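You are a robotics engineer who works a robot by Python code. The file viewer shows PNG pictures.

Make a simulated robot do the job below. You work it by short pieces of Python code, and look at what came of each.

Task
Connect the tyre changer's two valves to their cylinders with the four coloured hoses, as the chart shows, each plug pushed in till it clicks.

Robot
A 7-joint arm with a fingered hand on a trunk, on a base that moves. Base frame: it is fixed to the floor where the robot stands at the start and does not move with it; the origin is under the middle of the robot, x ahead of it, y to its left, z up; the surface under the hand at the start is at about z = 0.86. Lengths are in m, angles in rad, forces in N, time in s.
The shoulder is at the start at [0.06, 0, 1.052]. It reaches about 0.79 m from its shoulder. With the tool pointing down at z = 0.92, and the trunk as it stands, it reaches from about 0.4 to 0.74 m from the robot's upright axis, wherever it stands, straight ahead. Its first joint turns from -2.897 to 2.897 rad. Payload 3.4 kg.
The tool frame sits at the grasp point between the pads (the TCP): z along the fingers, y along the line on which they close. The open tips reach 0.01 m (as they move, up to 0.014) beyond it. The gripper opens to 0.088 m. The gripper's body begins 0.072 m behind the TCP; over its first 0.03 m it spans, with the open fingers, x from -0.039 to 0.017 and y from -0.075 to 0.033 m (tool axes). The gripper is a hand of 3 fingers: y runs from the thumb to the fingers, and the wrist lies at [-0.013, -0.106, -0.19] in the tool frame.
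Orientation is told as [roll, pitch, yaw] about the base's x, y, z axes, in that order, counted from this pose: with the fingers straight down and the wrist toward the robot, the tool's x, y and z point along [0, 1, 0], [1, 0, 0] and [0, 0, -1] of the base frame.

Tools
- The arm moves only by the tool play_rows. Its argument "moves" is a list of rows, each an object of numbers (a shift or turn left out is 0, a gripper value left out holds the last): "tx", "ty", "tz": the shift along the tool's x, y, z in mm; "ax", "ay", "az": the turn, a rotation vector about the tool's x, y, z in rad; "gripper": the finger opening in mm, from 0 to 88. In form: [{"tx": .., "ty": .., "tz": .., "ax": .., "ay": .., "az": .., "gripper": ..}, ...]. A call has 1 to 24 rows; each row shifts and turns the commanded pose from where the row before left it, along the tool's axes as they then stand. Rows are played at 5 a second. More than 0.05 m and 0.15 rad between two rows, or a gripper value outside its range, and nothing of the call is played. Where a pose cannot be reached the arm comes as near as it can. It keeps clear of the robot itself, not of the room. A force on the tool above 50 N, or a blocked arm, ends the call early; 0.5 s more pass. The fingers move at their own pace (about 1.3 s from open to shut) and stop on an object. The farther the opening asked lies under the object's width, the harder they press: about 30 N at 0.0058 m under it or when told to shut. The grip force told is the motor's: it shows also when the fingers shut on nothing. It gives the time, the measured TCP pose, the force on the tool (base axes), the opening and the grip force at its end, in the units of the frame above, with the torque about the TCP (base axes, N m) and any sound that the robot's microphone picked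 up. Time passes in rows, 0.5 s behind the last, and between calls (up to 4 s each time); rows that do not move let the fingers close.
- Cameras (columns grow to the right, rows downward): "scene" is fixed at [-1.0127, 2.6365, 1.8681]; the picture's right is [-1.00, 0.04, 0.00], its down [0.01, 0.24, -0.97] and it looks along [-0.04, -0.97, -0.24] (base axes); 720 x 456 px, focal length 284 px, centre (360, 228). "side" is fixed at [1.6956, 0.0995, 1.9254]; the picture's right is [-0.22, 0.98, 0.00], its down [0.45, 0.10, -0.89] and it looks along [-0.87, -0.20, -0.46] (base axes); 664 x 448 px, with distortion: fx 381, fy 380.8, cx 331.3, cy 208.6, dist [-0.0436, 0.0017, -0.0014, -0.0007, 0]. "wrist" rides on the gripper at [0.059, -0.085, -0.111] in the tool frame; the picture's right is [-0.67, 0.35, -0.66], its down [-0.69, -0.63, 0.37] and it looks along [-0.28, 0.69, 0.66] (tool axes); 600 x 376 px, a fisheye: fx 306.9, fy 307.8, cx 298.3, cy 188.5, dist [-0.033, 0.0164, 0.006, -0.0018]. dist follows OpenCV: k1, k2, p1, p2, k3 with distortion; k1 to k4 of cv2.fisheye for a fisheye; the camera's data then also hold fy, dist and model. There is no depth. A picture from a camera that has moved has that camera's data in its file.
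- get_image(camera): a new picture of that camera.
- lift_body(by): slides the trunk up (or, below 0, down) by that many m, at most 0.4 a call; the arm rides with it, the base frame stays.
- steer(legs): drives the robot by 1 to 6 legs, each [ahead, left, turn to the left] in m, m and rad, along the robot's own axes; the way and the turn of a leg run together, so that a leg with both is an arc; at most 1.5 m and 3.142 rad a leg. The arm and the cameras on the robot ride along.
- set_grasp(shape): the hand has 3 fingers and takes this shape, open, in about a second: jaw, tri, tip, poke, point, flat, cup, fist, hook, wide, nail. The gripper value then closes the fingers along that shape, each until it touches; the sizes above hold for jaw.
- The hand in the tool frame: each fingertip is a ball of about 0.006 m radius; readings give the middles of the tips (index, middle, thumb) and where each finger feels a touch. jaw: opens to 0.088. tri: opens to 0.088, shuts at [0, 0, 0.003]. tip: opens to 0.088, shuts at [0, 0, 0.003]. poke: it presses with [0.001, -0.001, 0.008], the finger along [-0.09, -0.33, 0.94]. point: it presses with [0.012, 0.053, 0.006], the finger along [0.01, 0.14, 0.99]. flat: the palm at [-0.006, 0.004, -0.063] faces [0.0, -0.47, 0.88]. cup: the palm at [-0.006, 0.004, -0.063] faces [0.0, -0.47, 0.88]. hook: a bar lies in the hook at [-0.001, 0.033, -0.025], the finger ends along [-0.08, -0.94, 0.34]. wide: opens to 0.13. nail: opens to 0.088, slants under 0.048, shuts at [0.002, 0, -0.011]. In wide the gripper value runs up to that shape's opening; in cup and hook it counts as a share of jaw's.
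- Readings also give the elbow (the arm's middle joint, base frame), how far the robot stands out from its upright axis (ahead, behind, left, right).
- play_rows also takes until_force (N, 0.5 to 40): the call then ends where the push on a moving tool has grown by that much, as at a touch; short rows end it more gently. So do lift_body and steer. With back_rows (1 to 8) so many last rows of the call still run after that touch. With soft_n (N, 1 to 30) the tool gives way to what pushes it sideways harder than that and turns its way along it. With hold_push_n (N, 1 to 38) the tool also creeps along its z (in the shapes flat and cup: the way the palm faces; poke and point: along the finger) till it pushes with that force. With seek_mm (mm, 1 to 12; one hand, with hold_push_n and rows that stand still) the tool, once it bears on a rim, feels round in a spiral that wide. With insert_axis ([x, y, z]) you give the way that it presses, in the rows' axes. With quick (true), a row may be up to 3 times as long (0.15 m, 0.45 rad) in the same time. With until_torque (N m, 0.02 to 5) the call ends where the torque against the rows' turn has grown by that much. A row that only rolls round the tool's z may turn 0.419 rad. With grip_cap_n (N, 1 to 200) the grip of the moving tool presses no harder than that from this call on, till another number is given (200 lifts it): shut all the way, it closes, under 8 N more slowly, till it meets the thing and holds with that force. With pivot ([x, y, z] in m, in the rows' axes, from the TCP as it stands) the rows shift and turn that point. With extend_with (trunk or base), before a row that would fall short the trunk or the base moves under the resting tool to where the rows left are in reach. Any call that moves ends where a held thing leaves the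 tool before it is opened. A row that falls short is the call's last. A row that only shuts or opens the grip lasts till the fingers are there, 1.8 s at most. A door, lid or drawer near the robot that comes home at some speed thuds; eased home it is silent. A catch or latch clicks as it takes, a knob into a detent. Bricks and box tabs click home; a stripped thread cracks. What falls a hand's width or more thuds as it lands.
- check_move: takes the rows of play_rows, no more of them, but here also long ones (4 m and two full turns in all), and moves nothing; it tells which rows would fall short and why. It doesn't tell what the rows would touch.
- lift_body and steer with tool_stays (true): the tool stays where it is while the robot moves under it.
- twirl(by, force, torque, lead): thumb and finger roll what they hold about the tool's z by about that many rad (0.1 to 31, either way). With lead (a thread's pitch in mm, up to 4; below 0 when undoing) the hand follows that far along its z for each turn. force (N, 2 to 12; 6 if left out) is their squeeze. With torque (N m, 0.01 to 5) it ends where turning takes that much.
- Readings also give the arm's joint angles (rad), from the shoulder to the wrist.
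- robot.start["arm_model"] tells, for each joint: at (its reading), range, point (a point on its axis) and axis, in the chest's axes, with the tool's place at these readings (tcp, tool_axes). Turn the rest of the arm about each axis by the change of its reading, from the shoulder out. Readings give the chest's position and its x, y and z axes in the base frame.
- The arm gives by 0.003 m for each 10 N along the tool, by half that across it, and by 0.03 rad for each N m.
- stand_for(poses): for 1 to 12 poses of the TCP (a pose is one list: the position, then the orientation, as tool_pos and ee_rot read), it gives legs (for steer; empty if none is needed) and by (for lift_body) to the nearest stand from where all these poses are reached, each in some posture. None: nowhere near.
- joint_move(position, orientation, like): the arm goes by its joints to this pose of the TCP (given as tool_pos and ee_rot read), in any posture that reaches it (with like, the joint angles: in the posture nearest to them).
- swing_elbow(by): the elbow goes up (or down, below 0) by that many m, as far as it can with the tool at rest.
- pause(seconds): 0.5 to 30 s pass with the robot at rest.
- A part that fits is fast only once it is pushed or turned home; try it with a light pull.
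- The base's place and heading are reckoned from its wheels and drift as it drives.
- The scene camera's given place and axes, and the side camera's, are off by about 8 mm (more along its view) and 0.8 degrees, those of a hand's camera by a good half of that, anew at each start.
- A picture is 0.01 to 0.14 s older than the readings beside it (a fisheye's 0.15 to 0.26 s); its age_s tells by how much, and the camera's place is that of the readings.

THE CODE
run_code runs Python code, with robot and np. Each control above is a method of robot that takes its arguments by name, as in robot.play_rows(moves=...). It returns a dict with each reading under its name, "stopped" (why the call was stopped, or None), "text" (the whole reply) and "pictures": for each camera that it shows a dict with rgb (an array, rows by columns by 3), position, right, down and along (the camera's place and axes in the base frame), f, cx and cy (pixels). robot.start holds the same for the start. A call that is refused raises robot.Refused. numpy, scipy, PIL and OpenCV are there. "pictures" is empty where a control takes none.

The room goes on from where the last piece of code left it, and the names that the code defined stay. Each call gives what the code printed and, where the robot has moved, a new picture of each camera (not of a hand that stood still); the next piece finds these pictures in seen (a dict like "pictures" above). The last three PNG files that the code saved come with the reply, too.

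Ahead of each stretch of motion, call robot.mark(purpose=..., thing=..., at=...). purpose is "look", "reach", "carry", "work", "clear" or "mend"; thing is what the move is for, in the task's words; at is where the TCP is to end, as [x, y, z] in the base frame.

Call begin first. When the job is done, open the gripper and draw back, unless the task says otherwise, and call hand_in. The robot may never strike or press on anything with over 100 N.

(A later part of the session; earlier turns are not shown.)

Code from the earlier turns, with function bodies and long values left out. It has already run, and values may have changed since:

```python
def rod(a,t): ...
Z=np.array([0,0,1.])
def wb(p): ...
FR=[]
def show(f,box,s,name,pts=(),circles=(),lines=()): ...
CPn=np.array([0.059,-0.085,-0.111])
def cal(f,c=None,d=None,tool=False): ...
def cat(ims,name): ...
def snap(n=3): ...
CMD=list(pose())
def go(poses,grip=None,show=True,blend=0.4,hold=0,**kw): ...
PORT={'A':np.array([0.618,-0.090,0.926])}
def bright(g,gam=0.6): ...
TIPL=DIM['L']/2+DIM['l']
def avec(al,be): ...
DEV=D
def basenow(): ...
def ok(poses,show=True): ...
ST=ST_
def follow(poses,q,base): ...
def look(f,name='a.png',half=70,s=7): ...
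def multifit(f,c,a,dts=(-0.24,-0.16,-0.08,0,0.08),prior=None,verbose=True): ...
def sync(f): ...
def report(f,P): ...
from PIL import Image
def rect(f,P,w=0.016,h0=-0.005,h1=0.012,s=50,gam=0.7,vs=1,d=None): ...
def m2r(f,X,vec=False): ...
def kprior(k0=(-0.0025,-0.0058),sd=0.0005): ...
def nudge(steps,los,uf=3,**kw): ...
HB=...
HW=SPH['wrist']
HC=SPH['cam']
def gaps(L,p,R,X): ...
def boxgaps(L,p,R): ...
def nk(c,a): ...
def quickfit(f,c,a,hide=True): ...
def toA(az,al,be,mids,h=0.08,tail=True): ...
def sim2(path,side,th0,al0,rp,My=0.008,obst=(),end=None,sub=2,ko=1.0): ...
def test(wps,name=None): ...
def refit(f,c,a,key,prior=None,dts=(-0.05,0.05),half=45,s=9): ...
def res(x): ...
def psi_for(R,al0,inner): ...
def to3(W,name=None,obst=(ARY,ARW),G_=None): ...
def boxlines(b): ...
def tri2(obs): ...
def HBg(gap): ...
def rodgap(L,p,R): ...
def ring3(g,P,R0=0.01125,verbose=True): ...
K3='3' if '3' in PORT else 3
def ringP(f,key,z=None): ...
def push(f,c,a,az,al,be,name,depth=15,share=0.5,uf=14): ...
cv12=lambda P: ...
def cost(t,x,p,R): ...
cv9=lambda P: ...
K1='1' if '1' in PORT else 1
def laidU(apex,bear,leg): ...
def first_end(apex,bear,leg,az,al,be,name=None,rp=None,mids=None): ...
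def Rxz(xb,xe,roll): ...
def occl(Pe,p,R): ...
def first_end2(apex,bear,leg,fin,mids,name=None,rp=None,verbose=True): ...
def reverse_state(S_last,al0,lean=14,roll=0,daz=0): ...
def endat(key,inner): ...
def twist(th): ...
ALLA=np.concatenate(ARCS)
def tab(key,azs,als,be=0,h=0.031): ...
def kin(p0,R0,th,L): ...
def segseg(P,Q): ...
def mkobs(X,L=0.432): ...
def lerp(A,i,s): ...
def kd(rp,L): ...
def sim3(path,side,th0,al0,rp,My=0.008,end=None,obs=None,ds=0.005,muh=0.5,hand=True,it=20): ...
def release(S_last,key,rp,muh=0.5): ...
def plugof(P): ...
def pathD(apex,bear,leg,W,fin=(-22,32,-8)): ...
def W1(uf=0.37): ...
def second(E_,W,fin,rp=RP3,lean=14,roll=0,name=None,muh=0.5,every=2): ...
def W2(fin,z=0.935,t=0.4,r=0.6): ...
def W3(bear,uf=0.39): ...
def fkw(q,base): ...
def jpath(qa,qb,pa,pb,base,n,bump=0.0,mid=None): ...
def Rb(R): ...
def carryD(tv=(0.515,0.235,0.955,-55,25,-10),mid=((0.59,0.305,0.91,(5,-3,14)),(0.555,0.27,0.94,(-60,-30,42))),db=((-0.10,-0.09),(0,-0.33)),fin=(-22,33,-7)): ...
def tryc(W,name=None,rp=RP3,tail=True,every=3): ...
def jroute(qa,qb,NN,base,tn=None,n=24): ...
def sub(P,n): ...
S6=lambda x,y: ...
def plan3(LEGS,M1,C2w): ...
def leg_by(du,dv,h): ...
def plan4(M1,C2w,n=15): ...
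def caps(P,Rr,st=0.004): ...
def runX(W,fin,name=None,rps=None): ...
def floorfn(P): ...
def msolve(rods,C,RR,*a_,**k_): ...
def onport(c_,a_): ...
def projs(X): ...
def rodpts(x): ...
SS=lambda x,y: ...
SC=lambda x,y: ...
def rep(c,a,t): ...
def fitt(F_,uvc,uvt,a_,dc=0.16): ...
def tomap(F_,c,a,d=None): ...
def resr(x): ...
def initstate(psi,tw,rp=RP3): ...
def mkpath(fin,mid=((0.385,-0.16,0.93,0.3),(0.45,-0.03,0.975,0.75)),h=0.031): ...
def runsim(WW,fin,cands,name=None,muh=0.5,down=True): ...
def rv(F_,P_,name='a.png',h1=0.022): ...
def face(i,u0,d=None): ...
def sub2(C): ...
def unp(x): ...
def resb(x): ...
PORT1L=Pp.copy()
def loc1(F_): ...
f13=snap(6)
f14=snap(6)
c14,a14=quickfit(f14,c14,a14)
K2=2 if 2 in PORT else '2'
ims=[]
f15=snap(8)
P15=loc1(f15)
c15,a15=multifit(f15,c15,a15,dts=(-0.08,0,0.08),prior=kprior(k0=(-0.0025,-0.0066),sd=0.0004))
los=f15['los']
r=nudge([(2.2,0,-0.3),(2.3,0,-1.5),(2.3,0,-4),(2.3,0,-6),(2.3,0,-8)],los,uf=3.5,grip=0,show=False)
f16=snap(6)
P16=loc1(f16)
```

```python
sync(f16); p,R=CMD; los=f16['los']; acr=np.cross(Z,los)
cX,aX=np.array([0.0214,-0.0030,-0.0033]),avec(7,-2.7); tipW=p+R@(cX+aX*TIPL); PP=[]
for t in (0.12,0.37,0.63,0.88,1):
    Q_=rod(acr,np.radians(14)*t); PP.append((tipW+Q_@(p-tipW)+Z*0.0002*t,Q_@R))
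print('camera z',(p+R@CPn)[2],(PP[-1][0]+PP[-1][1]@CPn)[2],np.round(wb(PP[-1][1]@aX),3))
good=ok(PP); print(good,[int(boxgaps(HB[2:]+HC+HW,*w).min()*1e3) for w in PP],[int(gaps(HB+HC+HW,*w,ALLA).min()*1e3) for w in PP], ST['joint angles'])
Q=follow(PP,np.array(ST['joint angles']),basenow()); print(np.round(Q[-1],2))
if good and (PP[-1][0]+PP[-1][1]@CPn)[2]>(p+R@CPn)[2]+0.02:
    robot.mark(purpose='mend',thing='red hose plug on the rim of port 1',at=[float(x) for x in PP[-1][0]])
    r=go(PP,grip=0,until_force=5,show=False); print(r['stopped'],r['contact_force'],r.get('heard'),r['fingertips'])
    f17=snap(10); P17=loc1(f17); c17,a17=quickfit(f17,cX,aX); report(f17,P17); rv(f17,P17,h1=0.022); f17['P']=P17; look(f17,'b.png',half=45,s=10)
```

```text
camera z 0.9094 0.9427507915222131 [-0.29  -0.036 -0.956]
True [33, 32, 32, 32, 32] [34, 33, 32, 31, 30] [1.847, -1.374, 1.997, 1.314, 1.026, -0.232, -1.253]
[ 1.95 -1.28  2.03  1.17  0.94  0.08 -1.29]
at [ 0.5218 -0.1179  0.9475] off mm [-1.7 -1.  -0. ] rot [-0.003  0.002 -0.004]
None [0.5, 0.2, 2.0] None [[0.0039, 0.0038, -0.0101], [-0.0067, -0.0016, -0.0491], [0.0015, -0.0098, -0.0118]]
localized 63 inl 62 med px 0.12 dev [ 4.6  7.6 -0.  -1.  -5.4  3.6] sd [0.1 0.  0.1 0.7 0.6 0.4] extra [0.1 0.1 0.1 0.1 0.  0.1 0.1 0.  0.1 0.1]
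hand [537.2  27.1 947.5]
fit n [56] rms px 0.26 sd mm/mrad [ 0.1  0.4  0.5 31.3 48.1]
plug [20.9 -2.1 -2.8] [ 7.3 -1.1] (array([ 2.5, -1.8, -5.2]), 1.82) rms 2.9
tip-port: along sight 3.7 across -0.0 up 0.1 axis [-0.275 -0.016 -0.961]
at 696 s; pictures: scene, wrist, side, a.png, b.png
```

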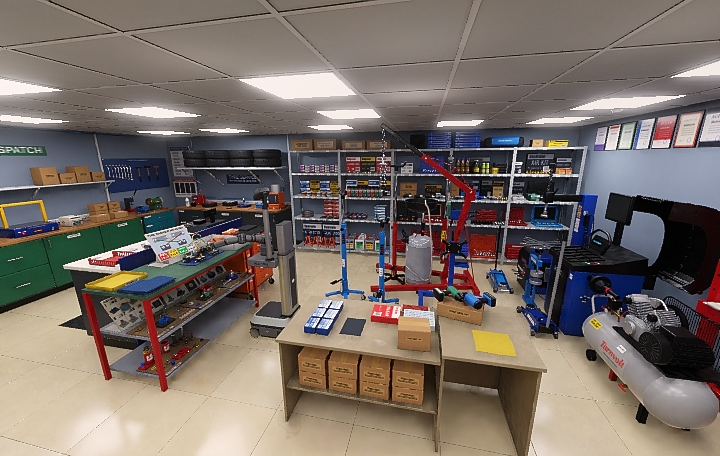

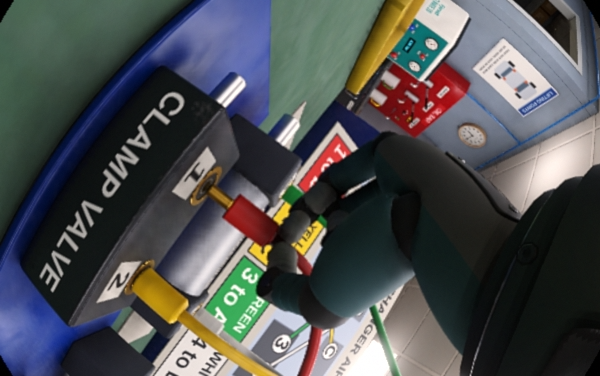

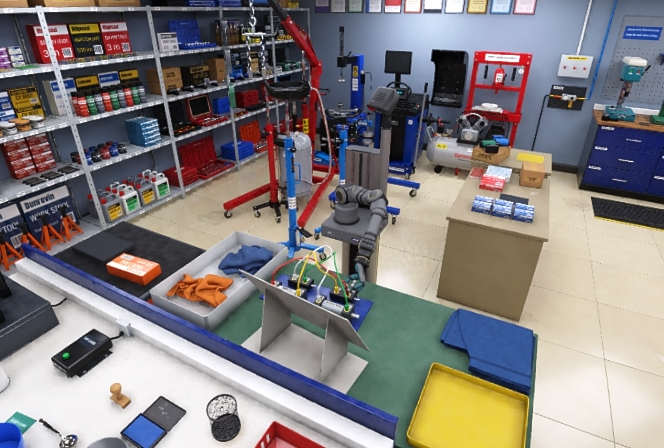

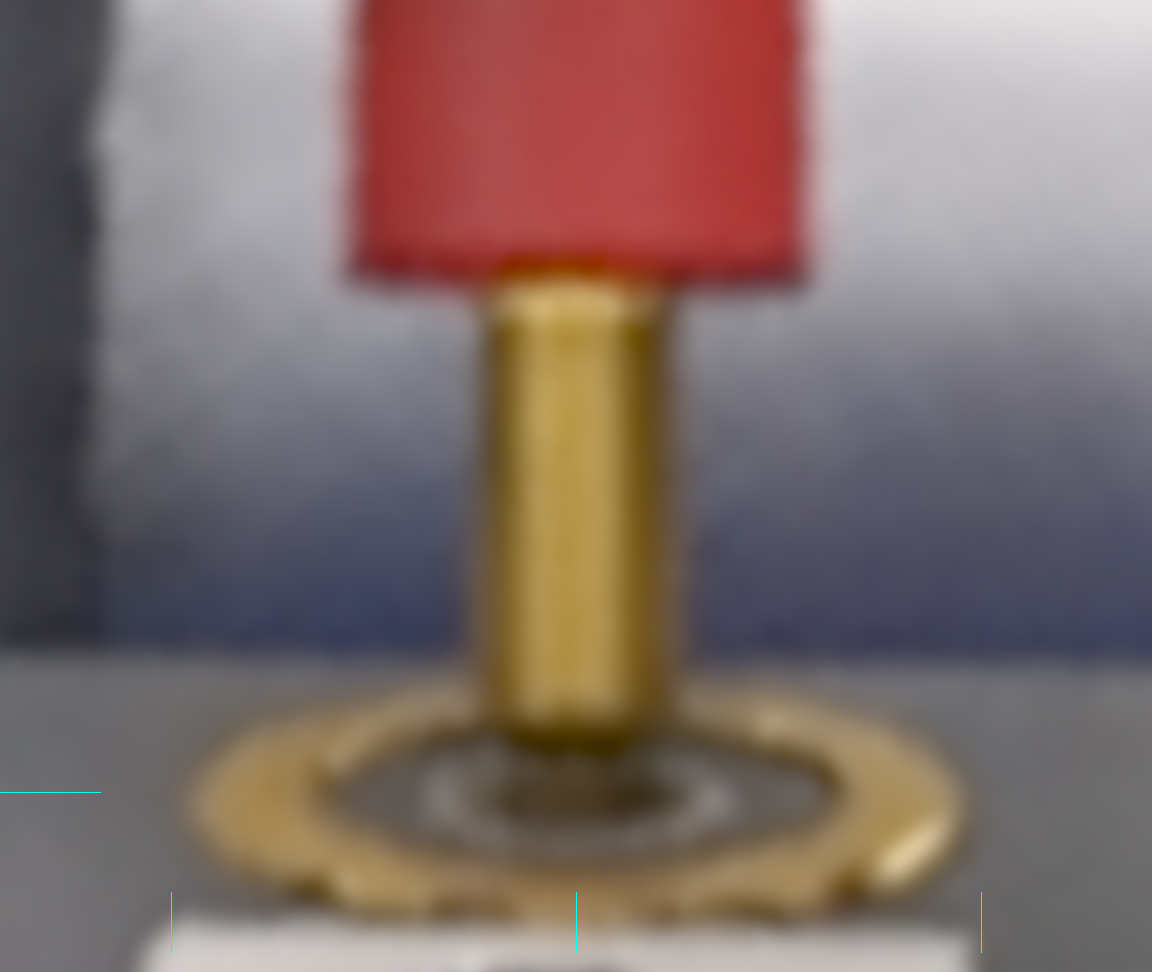

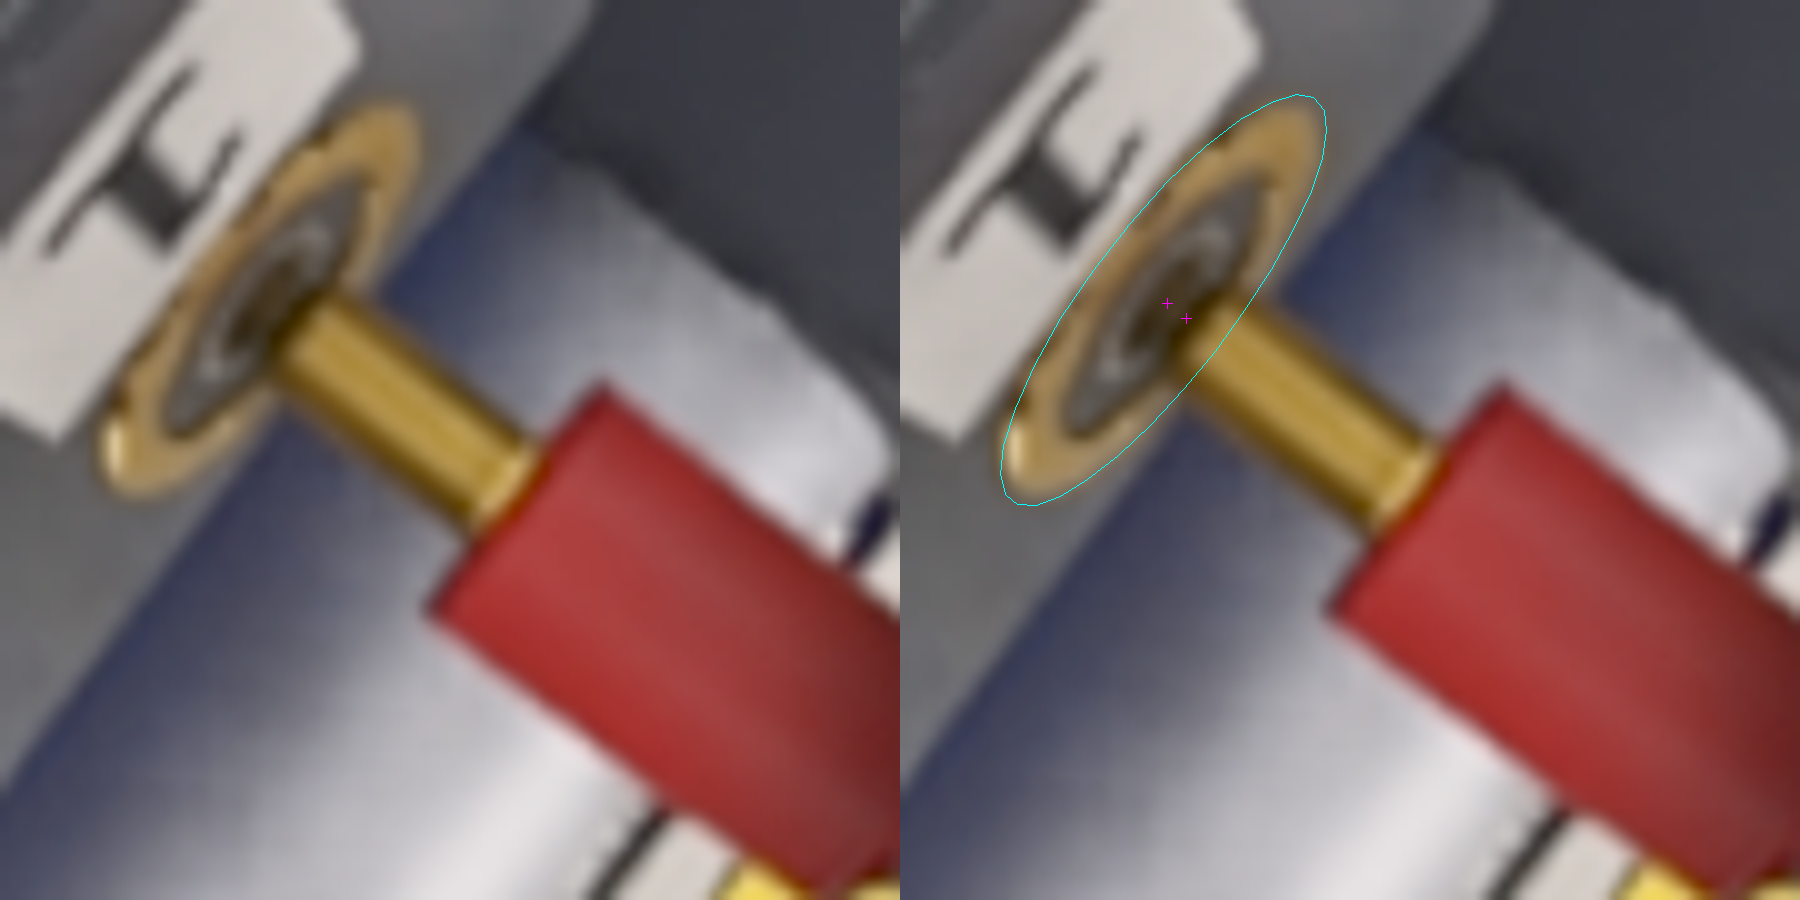

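```python
sync(f17); los=f17['los']
r=nudge([(0,0,2.8),(-1.8,0,4.8),(-4.3,0,4.8)],los,uf=8,grip=0,show=False); print(r['stopped'],r['contact_force'],r['fingertips'])
f18=snap(10); P18=loc1(f18); c18,a18=quickfit(f18,c17,a17); report(f18,P18); c18,a18=multifit(f18,c18,a18,dts=(-0.08,0,0.08),prior=kprior(k0=(-0.0017,-0.0053),sd=0.0005)); report(f18,P18); rv(f18,P18,h1=0.022)
```

```text
at [ 0.5189 -0.118   0.9511] off mm [ 1.3 -0.9 -1.2] rot [-0.    -0.004 -0.001]
None [-0.1, 0.4, -0.5] [[0.0039, 0.0038, -0.0101], [-0.0067, -0.0016, -0.0491], [0.0015, -0.0098, -0.0118]]
localized 74 inl 73 med px 0.12 dev [5.1 7.6 0.5 1.  1.4 4.9] sd [0.1 0.  0.1 0.7 0.6 0.4] extra [0.1 0.1 0.1 0.1 0.1 0.1 0.  0.  0.1 0.1]
hand [534.9  26.4 951.6]
fit n [57] rms px 0.25 sd mm/mrad [ 0.1  0.3  0.4 10.  14.9]
plug [22.4 -1.9 -2.1] [ 6.7 -1.4] (array([ 2.5, -1.4, -4.5]), 1.64) rms 3.0
tip-port: along sight 1.1 across -0.6 up 2.7 axis [-0.282 -0.015 -0.959]
   -0.08 k [-1.8 -5. ] [ 7.5 -0.9] cost 0.1605 tip [47.1 -2.5  0.9]
   0 k [-1.8 -4.9] [ 7.5 -0.9] cost 0.1604 tip [47.2 -2.5  0.9]
   0.08 k [-1.9 -5. ] [ 7.6 -0.8] cost 0.1597 tip [47.1 -2.5  0.9]
tip-port: along sight 1.2 across -0.6 up 2.7 axis [-0.264 -0.013 -0.964]
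at 697 s; pictures: scene, wrist, side, a.png
```

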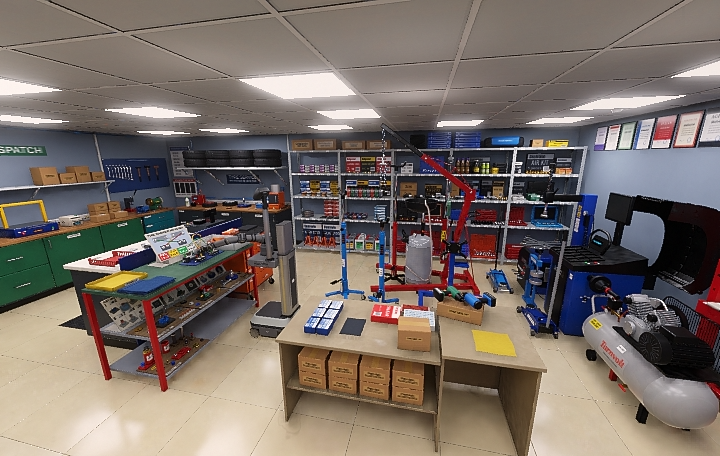

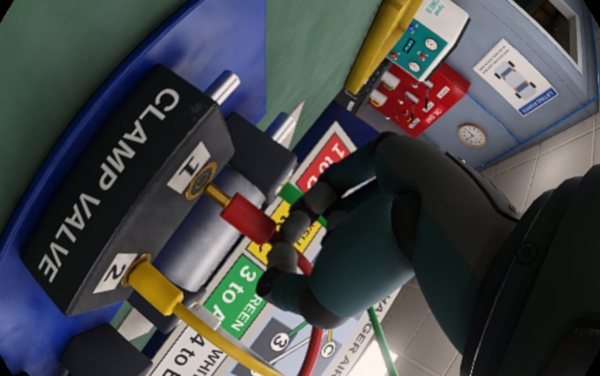

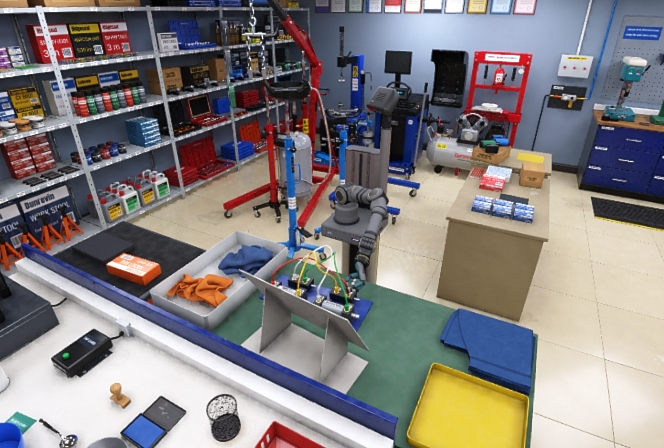

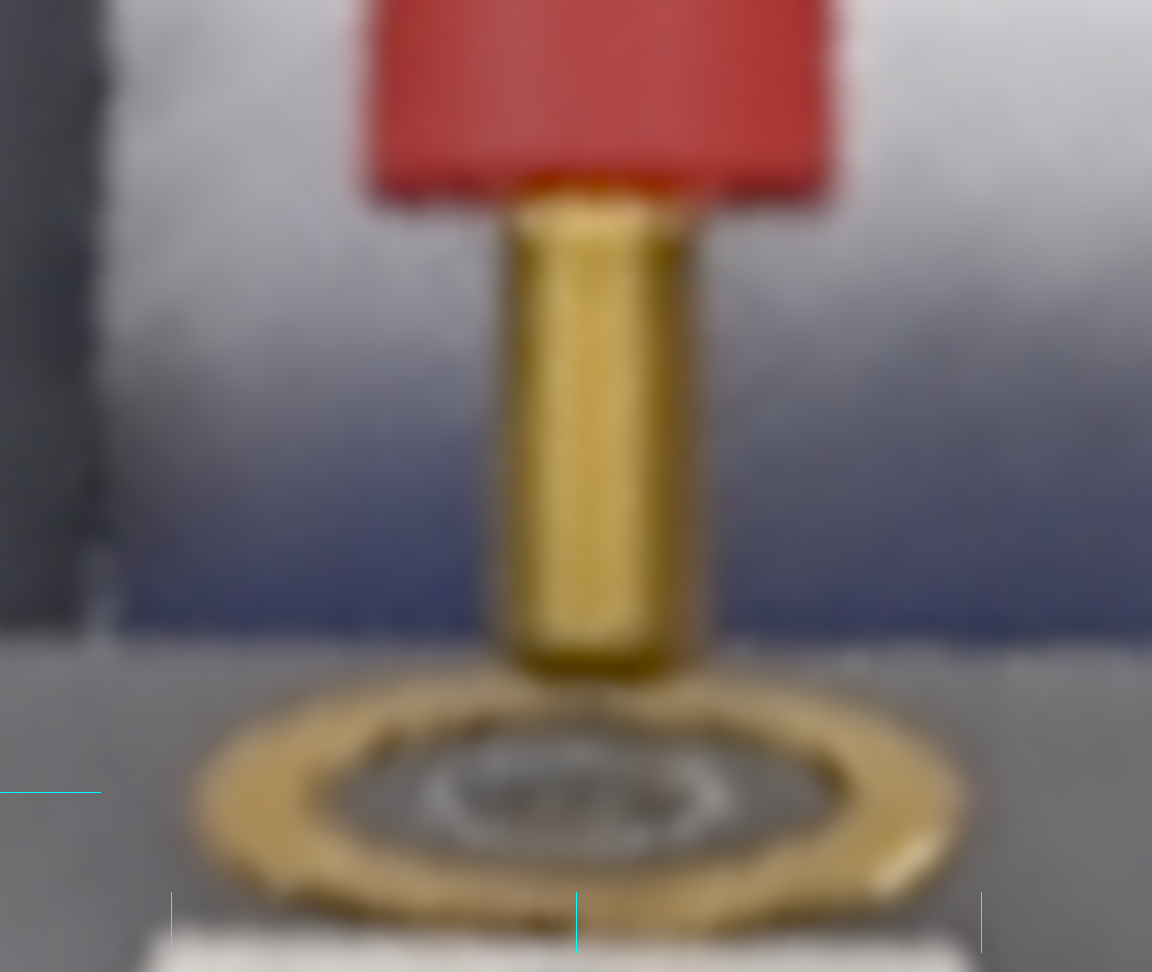

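```python
los=f18['los']
robot.mark(purpose='carry',thing='red hose plug into port 1',at=[float(x) for x in CMD[0]-Z*0.006])
r=nudge([(-1.9,0.7,-0.3),(-2.0,0.7,-1.8),(-2.0,0.7,-4),(-2.0,0.7,-6),(-2.0,0.7,-7.5)],los,uf=3,grip=0,show=False); print(r['stopped'],r['contact_force'],r.get('heard'),r['fingertips'])
f19=snap(8); P19=loc1(f19); rv(f19,P19,h1=0.022); c19,a19=quickfit(f19,c18,a18); report(f19,P19)
```

```text
at [ 0.5161 -0.1169  0.947 ] off mm [-0.1 -0.5  2.7] rot [-0.001 -0.002  0.002]
stopped in row 5: the force on the tool changed by as much as was asked; the commanded pose now lies on the row's line, as far along as the tool got [1.0, -0.7, 1.5] None [[0.0039, 0.0038, -0.0101], [-0.0067, -0.0016, -0.0491], [0.0015, -0.0098, -0.0118]]
localized 61 inl 60 med px 0.13 dev [4.7 7.8 0.  1.7 0.2 2.4] sd [0.1 0.  0.1 0.7 0.6 0.4] extra [0.  0.1 0.  0.1 0.1 0.1 0.  0.1 0.1 0.1]
hand [531.5  26.9 947. ]
fit n [57] rms px 0.36 sd mm/mrad [ 0.2  0.4  0.5 26.3 40.2]
plug [21.6 -2.4 -2.8] [ 4.9 -2.6] (array([ 2.5, -1.6, -4.4]), 1.52) rms 3.2
tip-port: along sight -3.6 across 0.2 up -0.6 axis [-0.318 -0.018 -0.948]
at 699 s; pictures: scene, wrist, side, a.png
```

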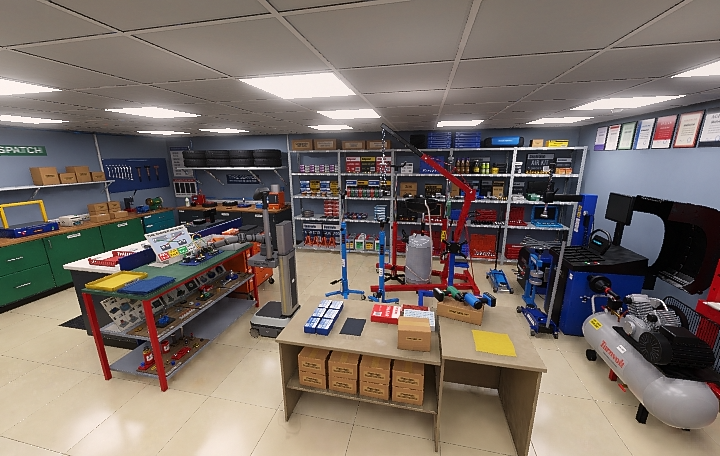

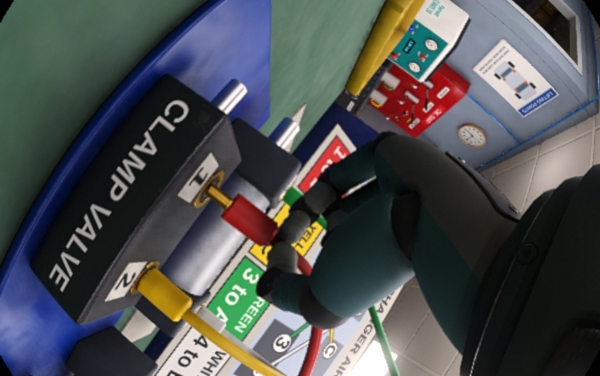

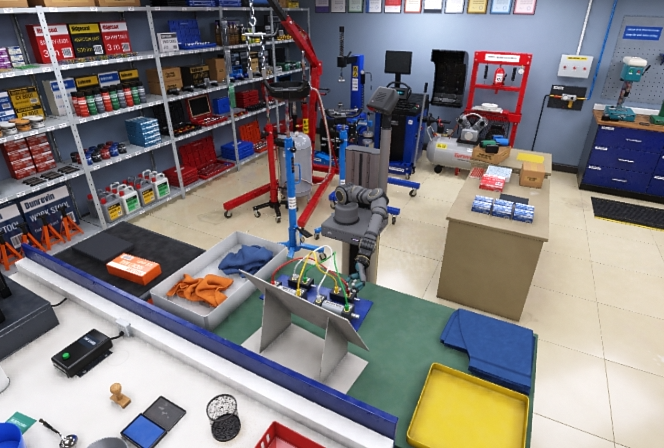

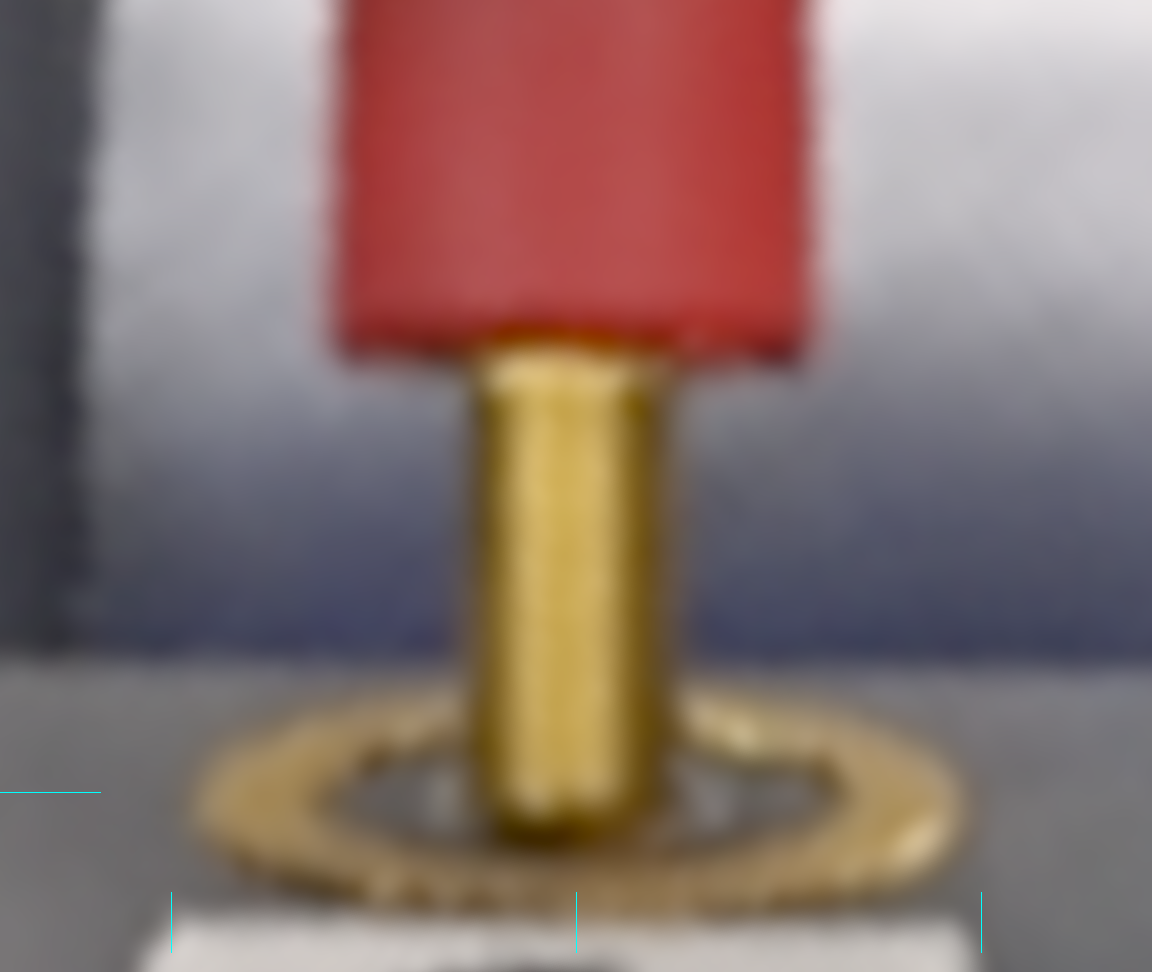

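```python
sync(f19); los=f19['los']
r=nudge([(1.5,0,0.2),(3.0,-0.1,0.1),(3.5,-0.1,-0.8)],los,uf=4,grip=0,show=False); print(r['stopped'],r['contact_force'],r.get('heard'),r['fingertips'])
f20=snap(8); P20=loc1(f20); rv(f20,P20,h1=0.022); c20,a20=quickfit(f20,c19,a19); report(f20,P20)
```

```text
at [ 0.5208 -0.1178  0.9452] off mm [ 1.2 -0.1 -0.9] rot [ 0.001  0.002 -0.002]
None [0.5, -0.5, 1.6] None [[0.0039, 0.0038, -0.0101], [-0.0067, -0.0016, -0.0491], [0.0015, -0.0098, -0.0118]]
localized 57 inl 56 med px 0.11 dev [ 2.7  8.3  1.3  0.1 -0.4  4.7] sd [0.1 0.  0.1 0.7 0.6 0.4] extra [0.  0.1 0.1 0.1 0.1 0.1 0.1 0.  0.1 0.1]
hand [534.1  27.2 946.5]
fit n [57] rms px 0.33 sd mm/mrad [ 0.2  0.4  0.5 23.9 37.2]
plug [21.9 -2.7 -3. ] [ 4.2 -3.4] (array([ 2.5, -1.5, -4.5]), 1.58) rms 3.4
tip-port: along sight -1.9 across 0.1 up -1.0 axis [-0.336 -0.022 -0.941]
at 700 s; pictures: scene, wrist, side, a.png
```

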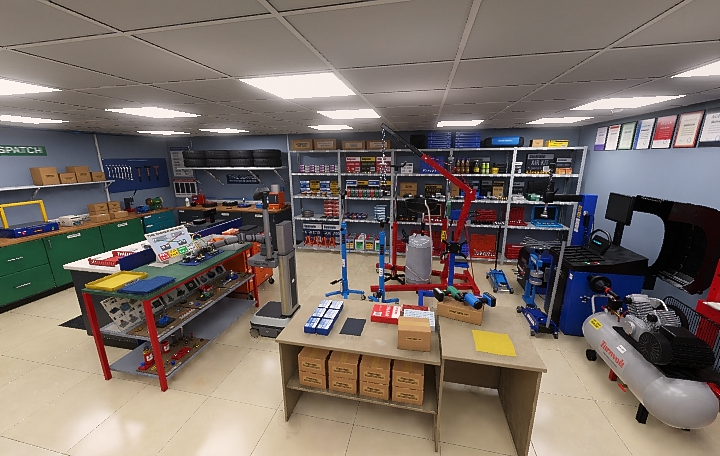

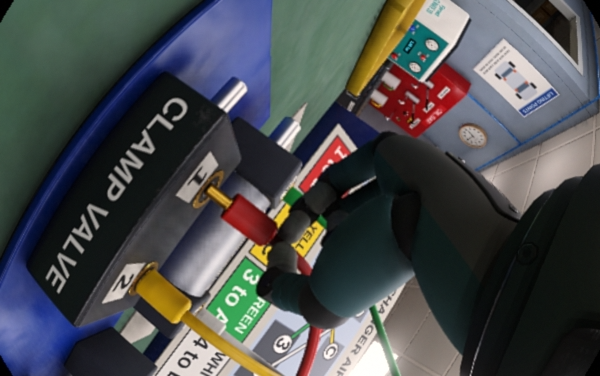

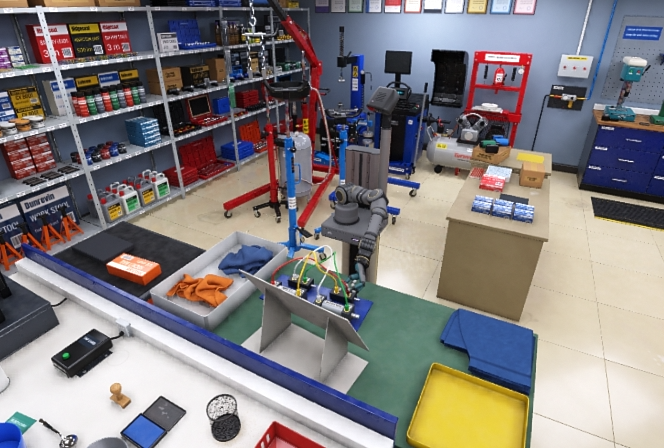

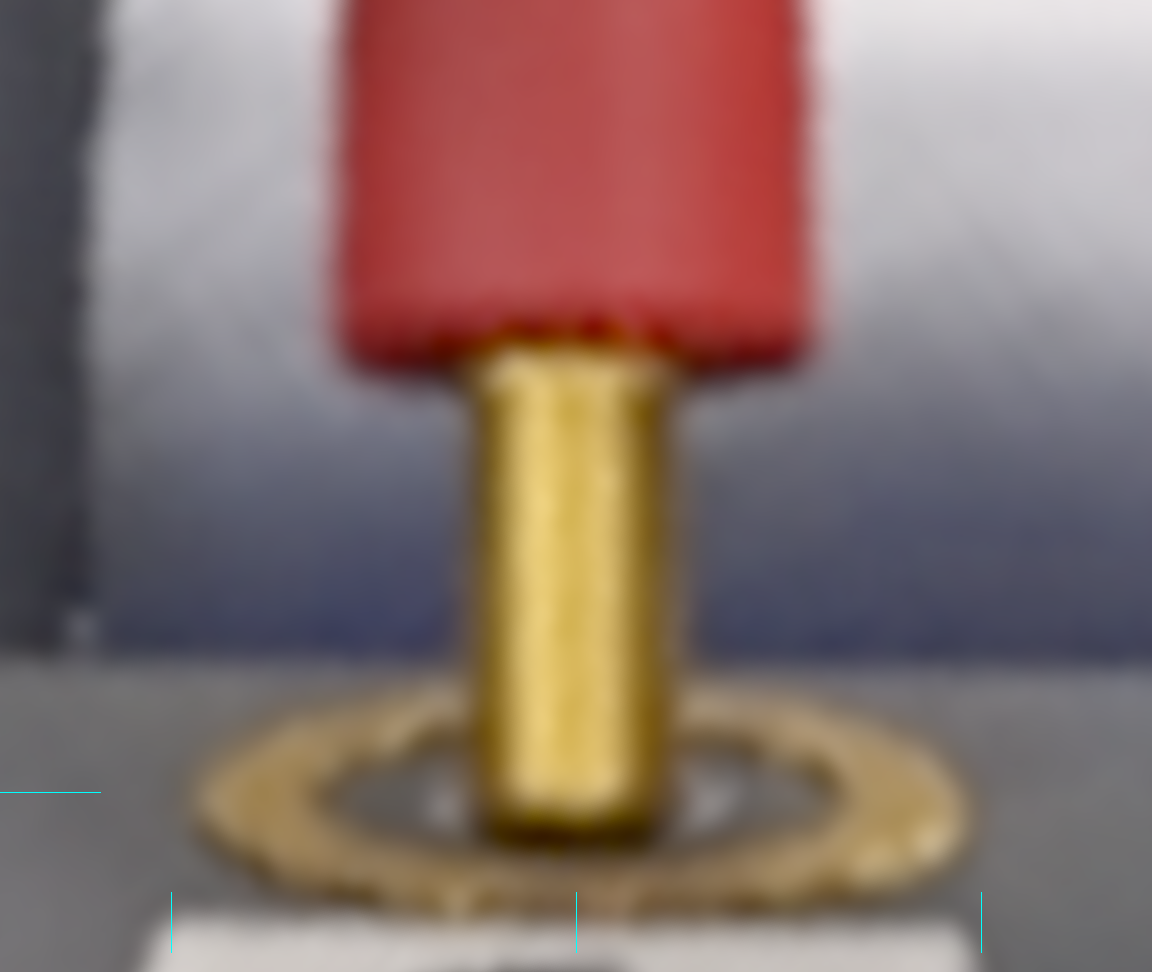

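```python
sync(f20); los=f20['los']
r=nudge([(1.2,0,0.4),(2.4,0,0.6)],los,uf=4,grip=0,show=False); print(r['stopped'],r['contact_force'],r.get('heard'),r['fingertips'])
f21=snap(10); P21=loc1(f21); c21,a21=quickfit(f21,c20,a20); report(f21,P21)
Image.fromarray(np.hstack([rect(F_,P_,w=0.012,h0=-0.005,h1=0.040,s=20,gam=0.6) for F_,P_ in ((f18,P18),(f19,P19),(f20,P20),(f21,P21))])).save('a.png')
```

```text
at [ 0.5224 -0.1176  0.9445] off mm [-0.7  0.6 -1.3] rot [-0.    -0.001  0.001]
None [0.6, -0.3, 1.7] None [[0.0039, 0.0038, -0.0101], [-0.0067, -0.0016, -0.0491], [0.0015, -0.0098, -0.0118]]
localized 58 inl 57 med px 0.14 dev [ 2.9  7.8  1.3  0.3 -0.1  4. ] sd [0.1 0.  0.1 0.7 0.6 0.4] extra [0.1 0.1 0.1 0.1 0.1 0.1 0.  0.1 0.1 0.1]
hand [535.9  27.3 945.8]
fit n [57] rms px 0.31 sd mm/mrad [ 0.1  0.3  0.4 18.5 28.6]
plug [21.9 -3.4 -4.1] [ 2.2 -4.8] (array([ 2.5, -1.7, -4.8]), 1.62) rms 3.5
tip-port: along sight -2.3 across 0.0 up -1.0 axis [-0.377 -0.026 -0.926]
at 701 s; pictures: scene, wrist, side, a.png
```

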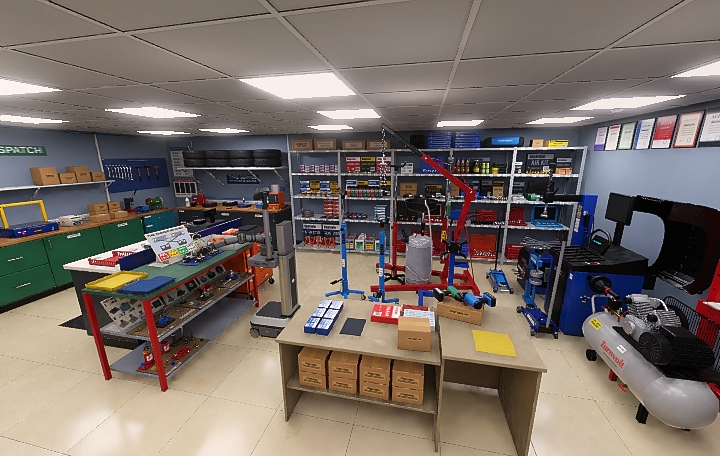

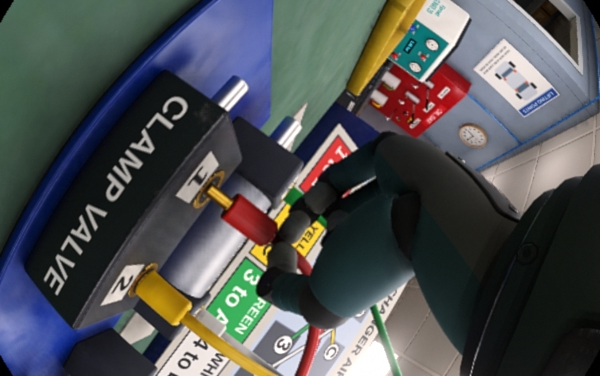

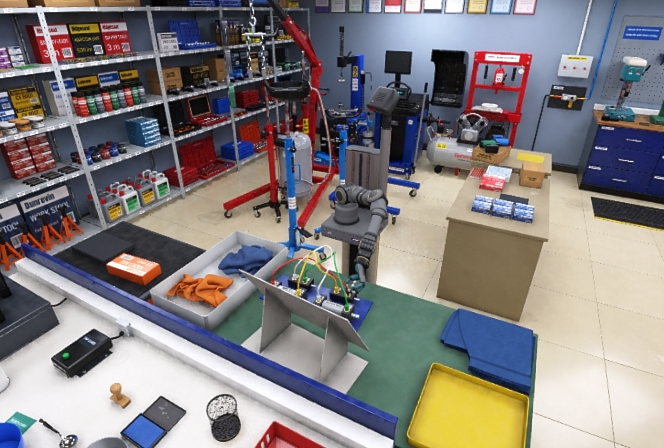

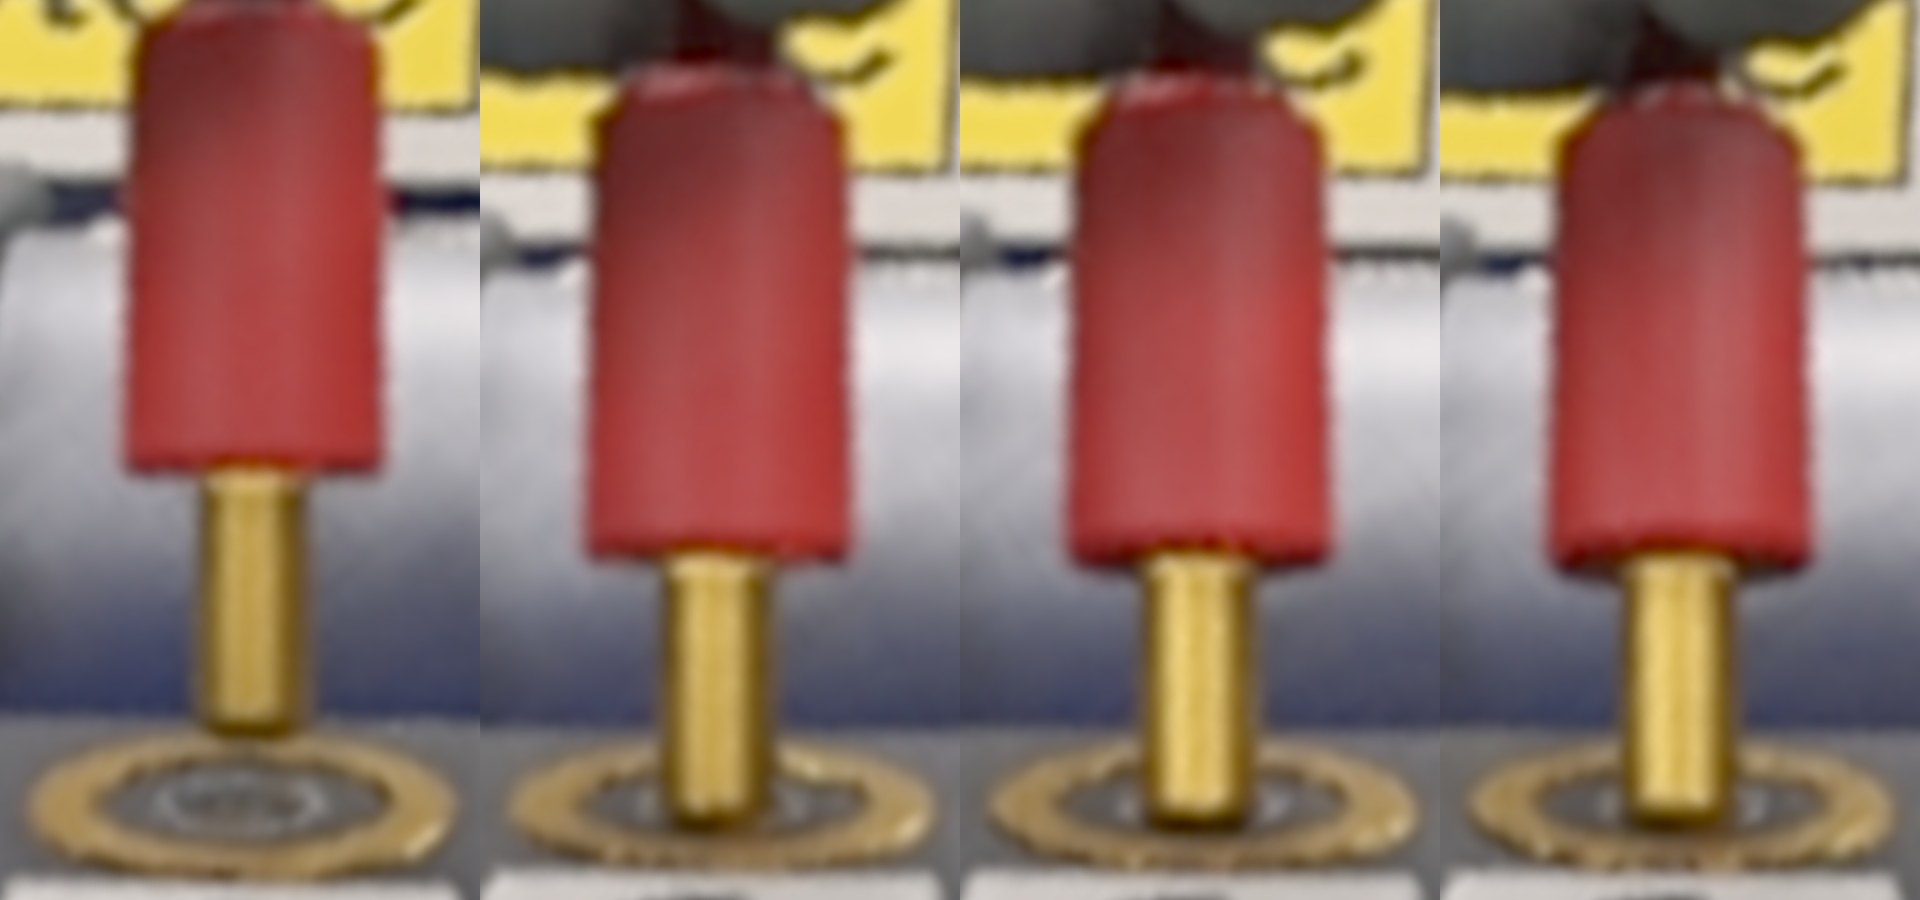

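```python
sync(f21); los=f21['los']
r=nudge([(0,0,1.3)],los,uf=4,grip=0,show=False); print(r['stopped'],r['contact_force'],r.get('heard'),r['fingertips'])
f22=snap(10); P22=loc1(f22); c22,a22=quickfit(f22,c21,a21); report(f22,P22)
Image.fromarray(np.hstack([rect(F_,P_,w=0.012,h0=-0.005,h1=0.040,s=20,gam=0.6) for F_,P_ in ((f19,P19),(f20,P20),(f21,P21),(f22,P22))])).save('a.png')
```

```text
at [ 0.5232 -0.1171  0.9469] off mm [0.8 0.5 1. ] rot [-0.    -0.001  0.001]
None [0.1, -0.9, -0.4] None [[0.0039, 0.0038, -0.0101], [-0.0067, -0.0016, -0.0491], [0.0015, -0.0098, -0.0118]]
localized 61 inl 60 med px 0.14 dev [ 3.3  7.7 -0.2  0.6  0.4  3.8] sd [0.1 0.  0.1 0.7 0.6 0.4] extra [0.1 0.1 0.1 0.1 0.1 0.1 0.  0.  0.1 0.1]
hand [537.   28.  946.7]
fit n [57] rms px 0.16 sd mm/mrad [ 0.1  0.3  0.4 15.6 24.5]
plug [22.4 -2.7 -2.9] [ 4.7 -4.1] (array([ 2.5, -1.3, -4.5]), 1.78) rms 3.2
tip-port: along sight 1.0 across 0.2 up -1.4 axis [-0.335 -0.038 -0.941]
at 701 s; pictures: scene, wrist, side, a.png
```

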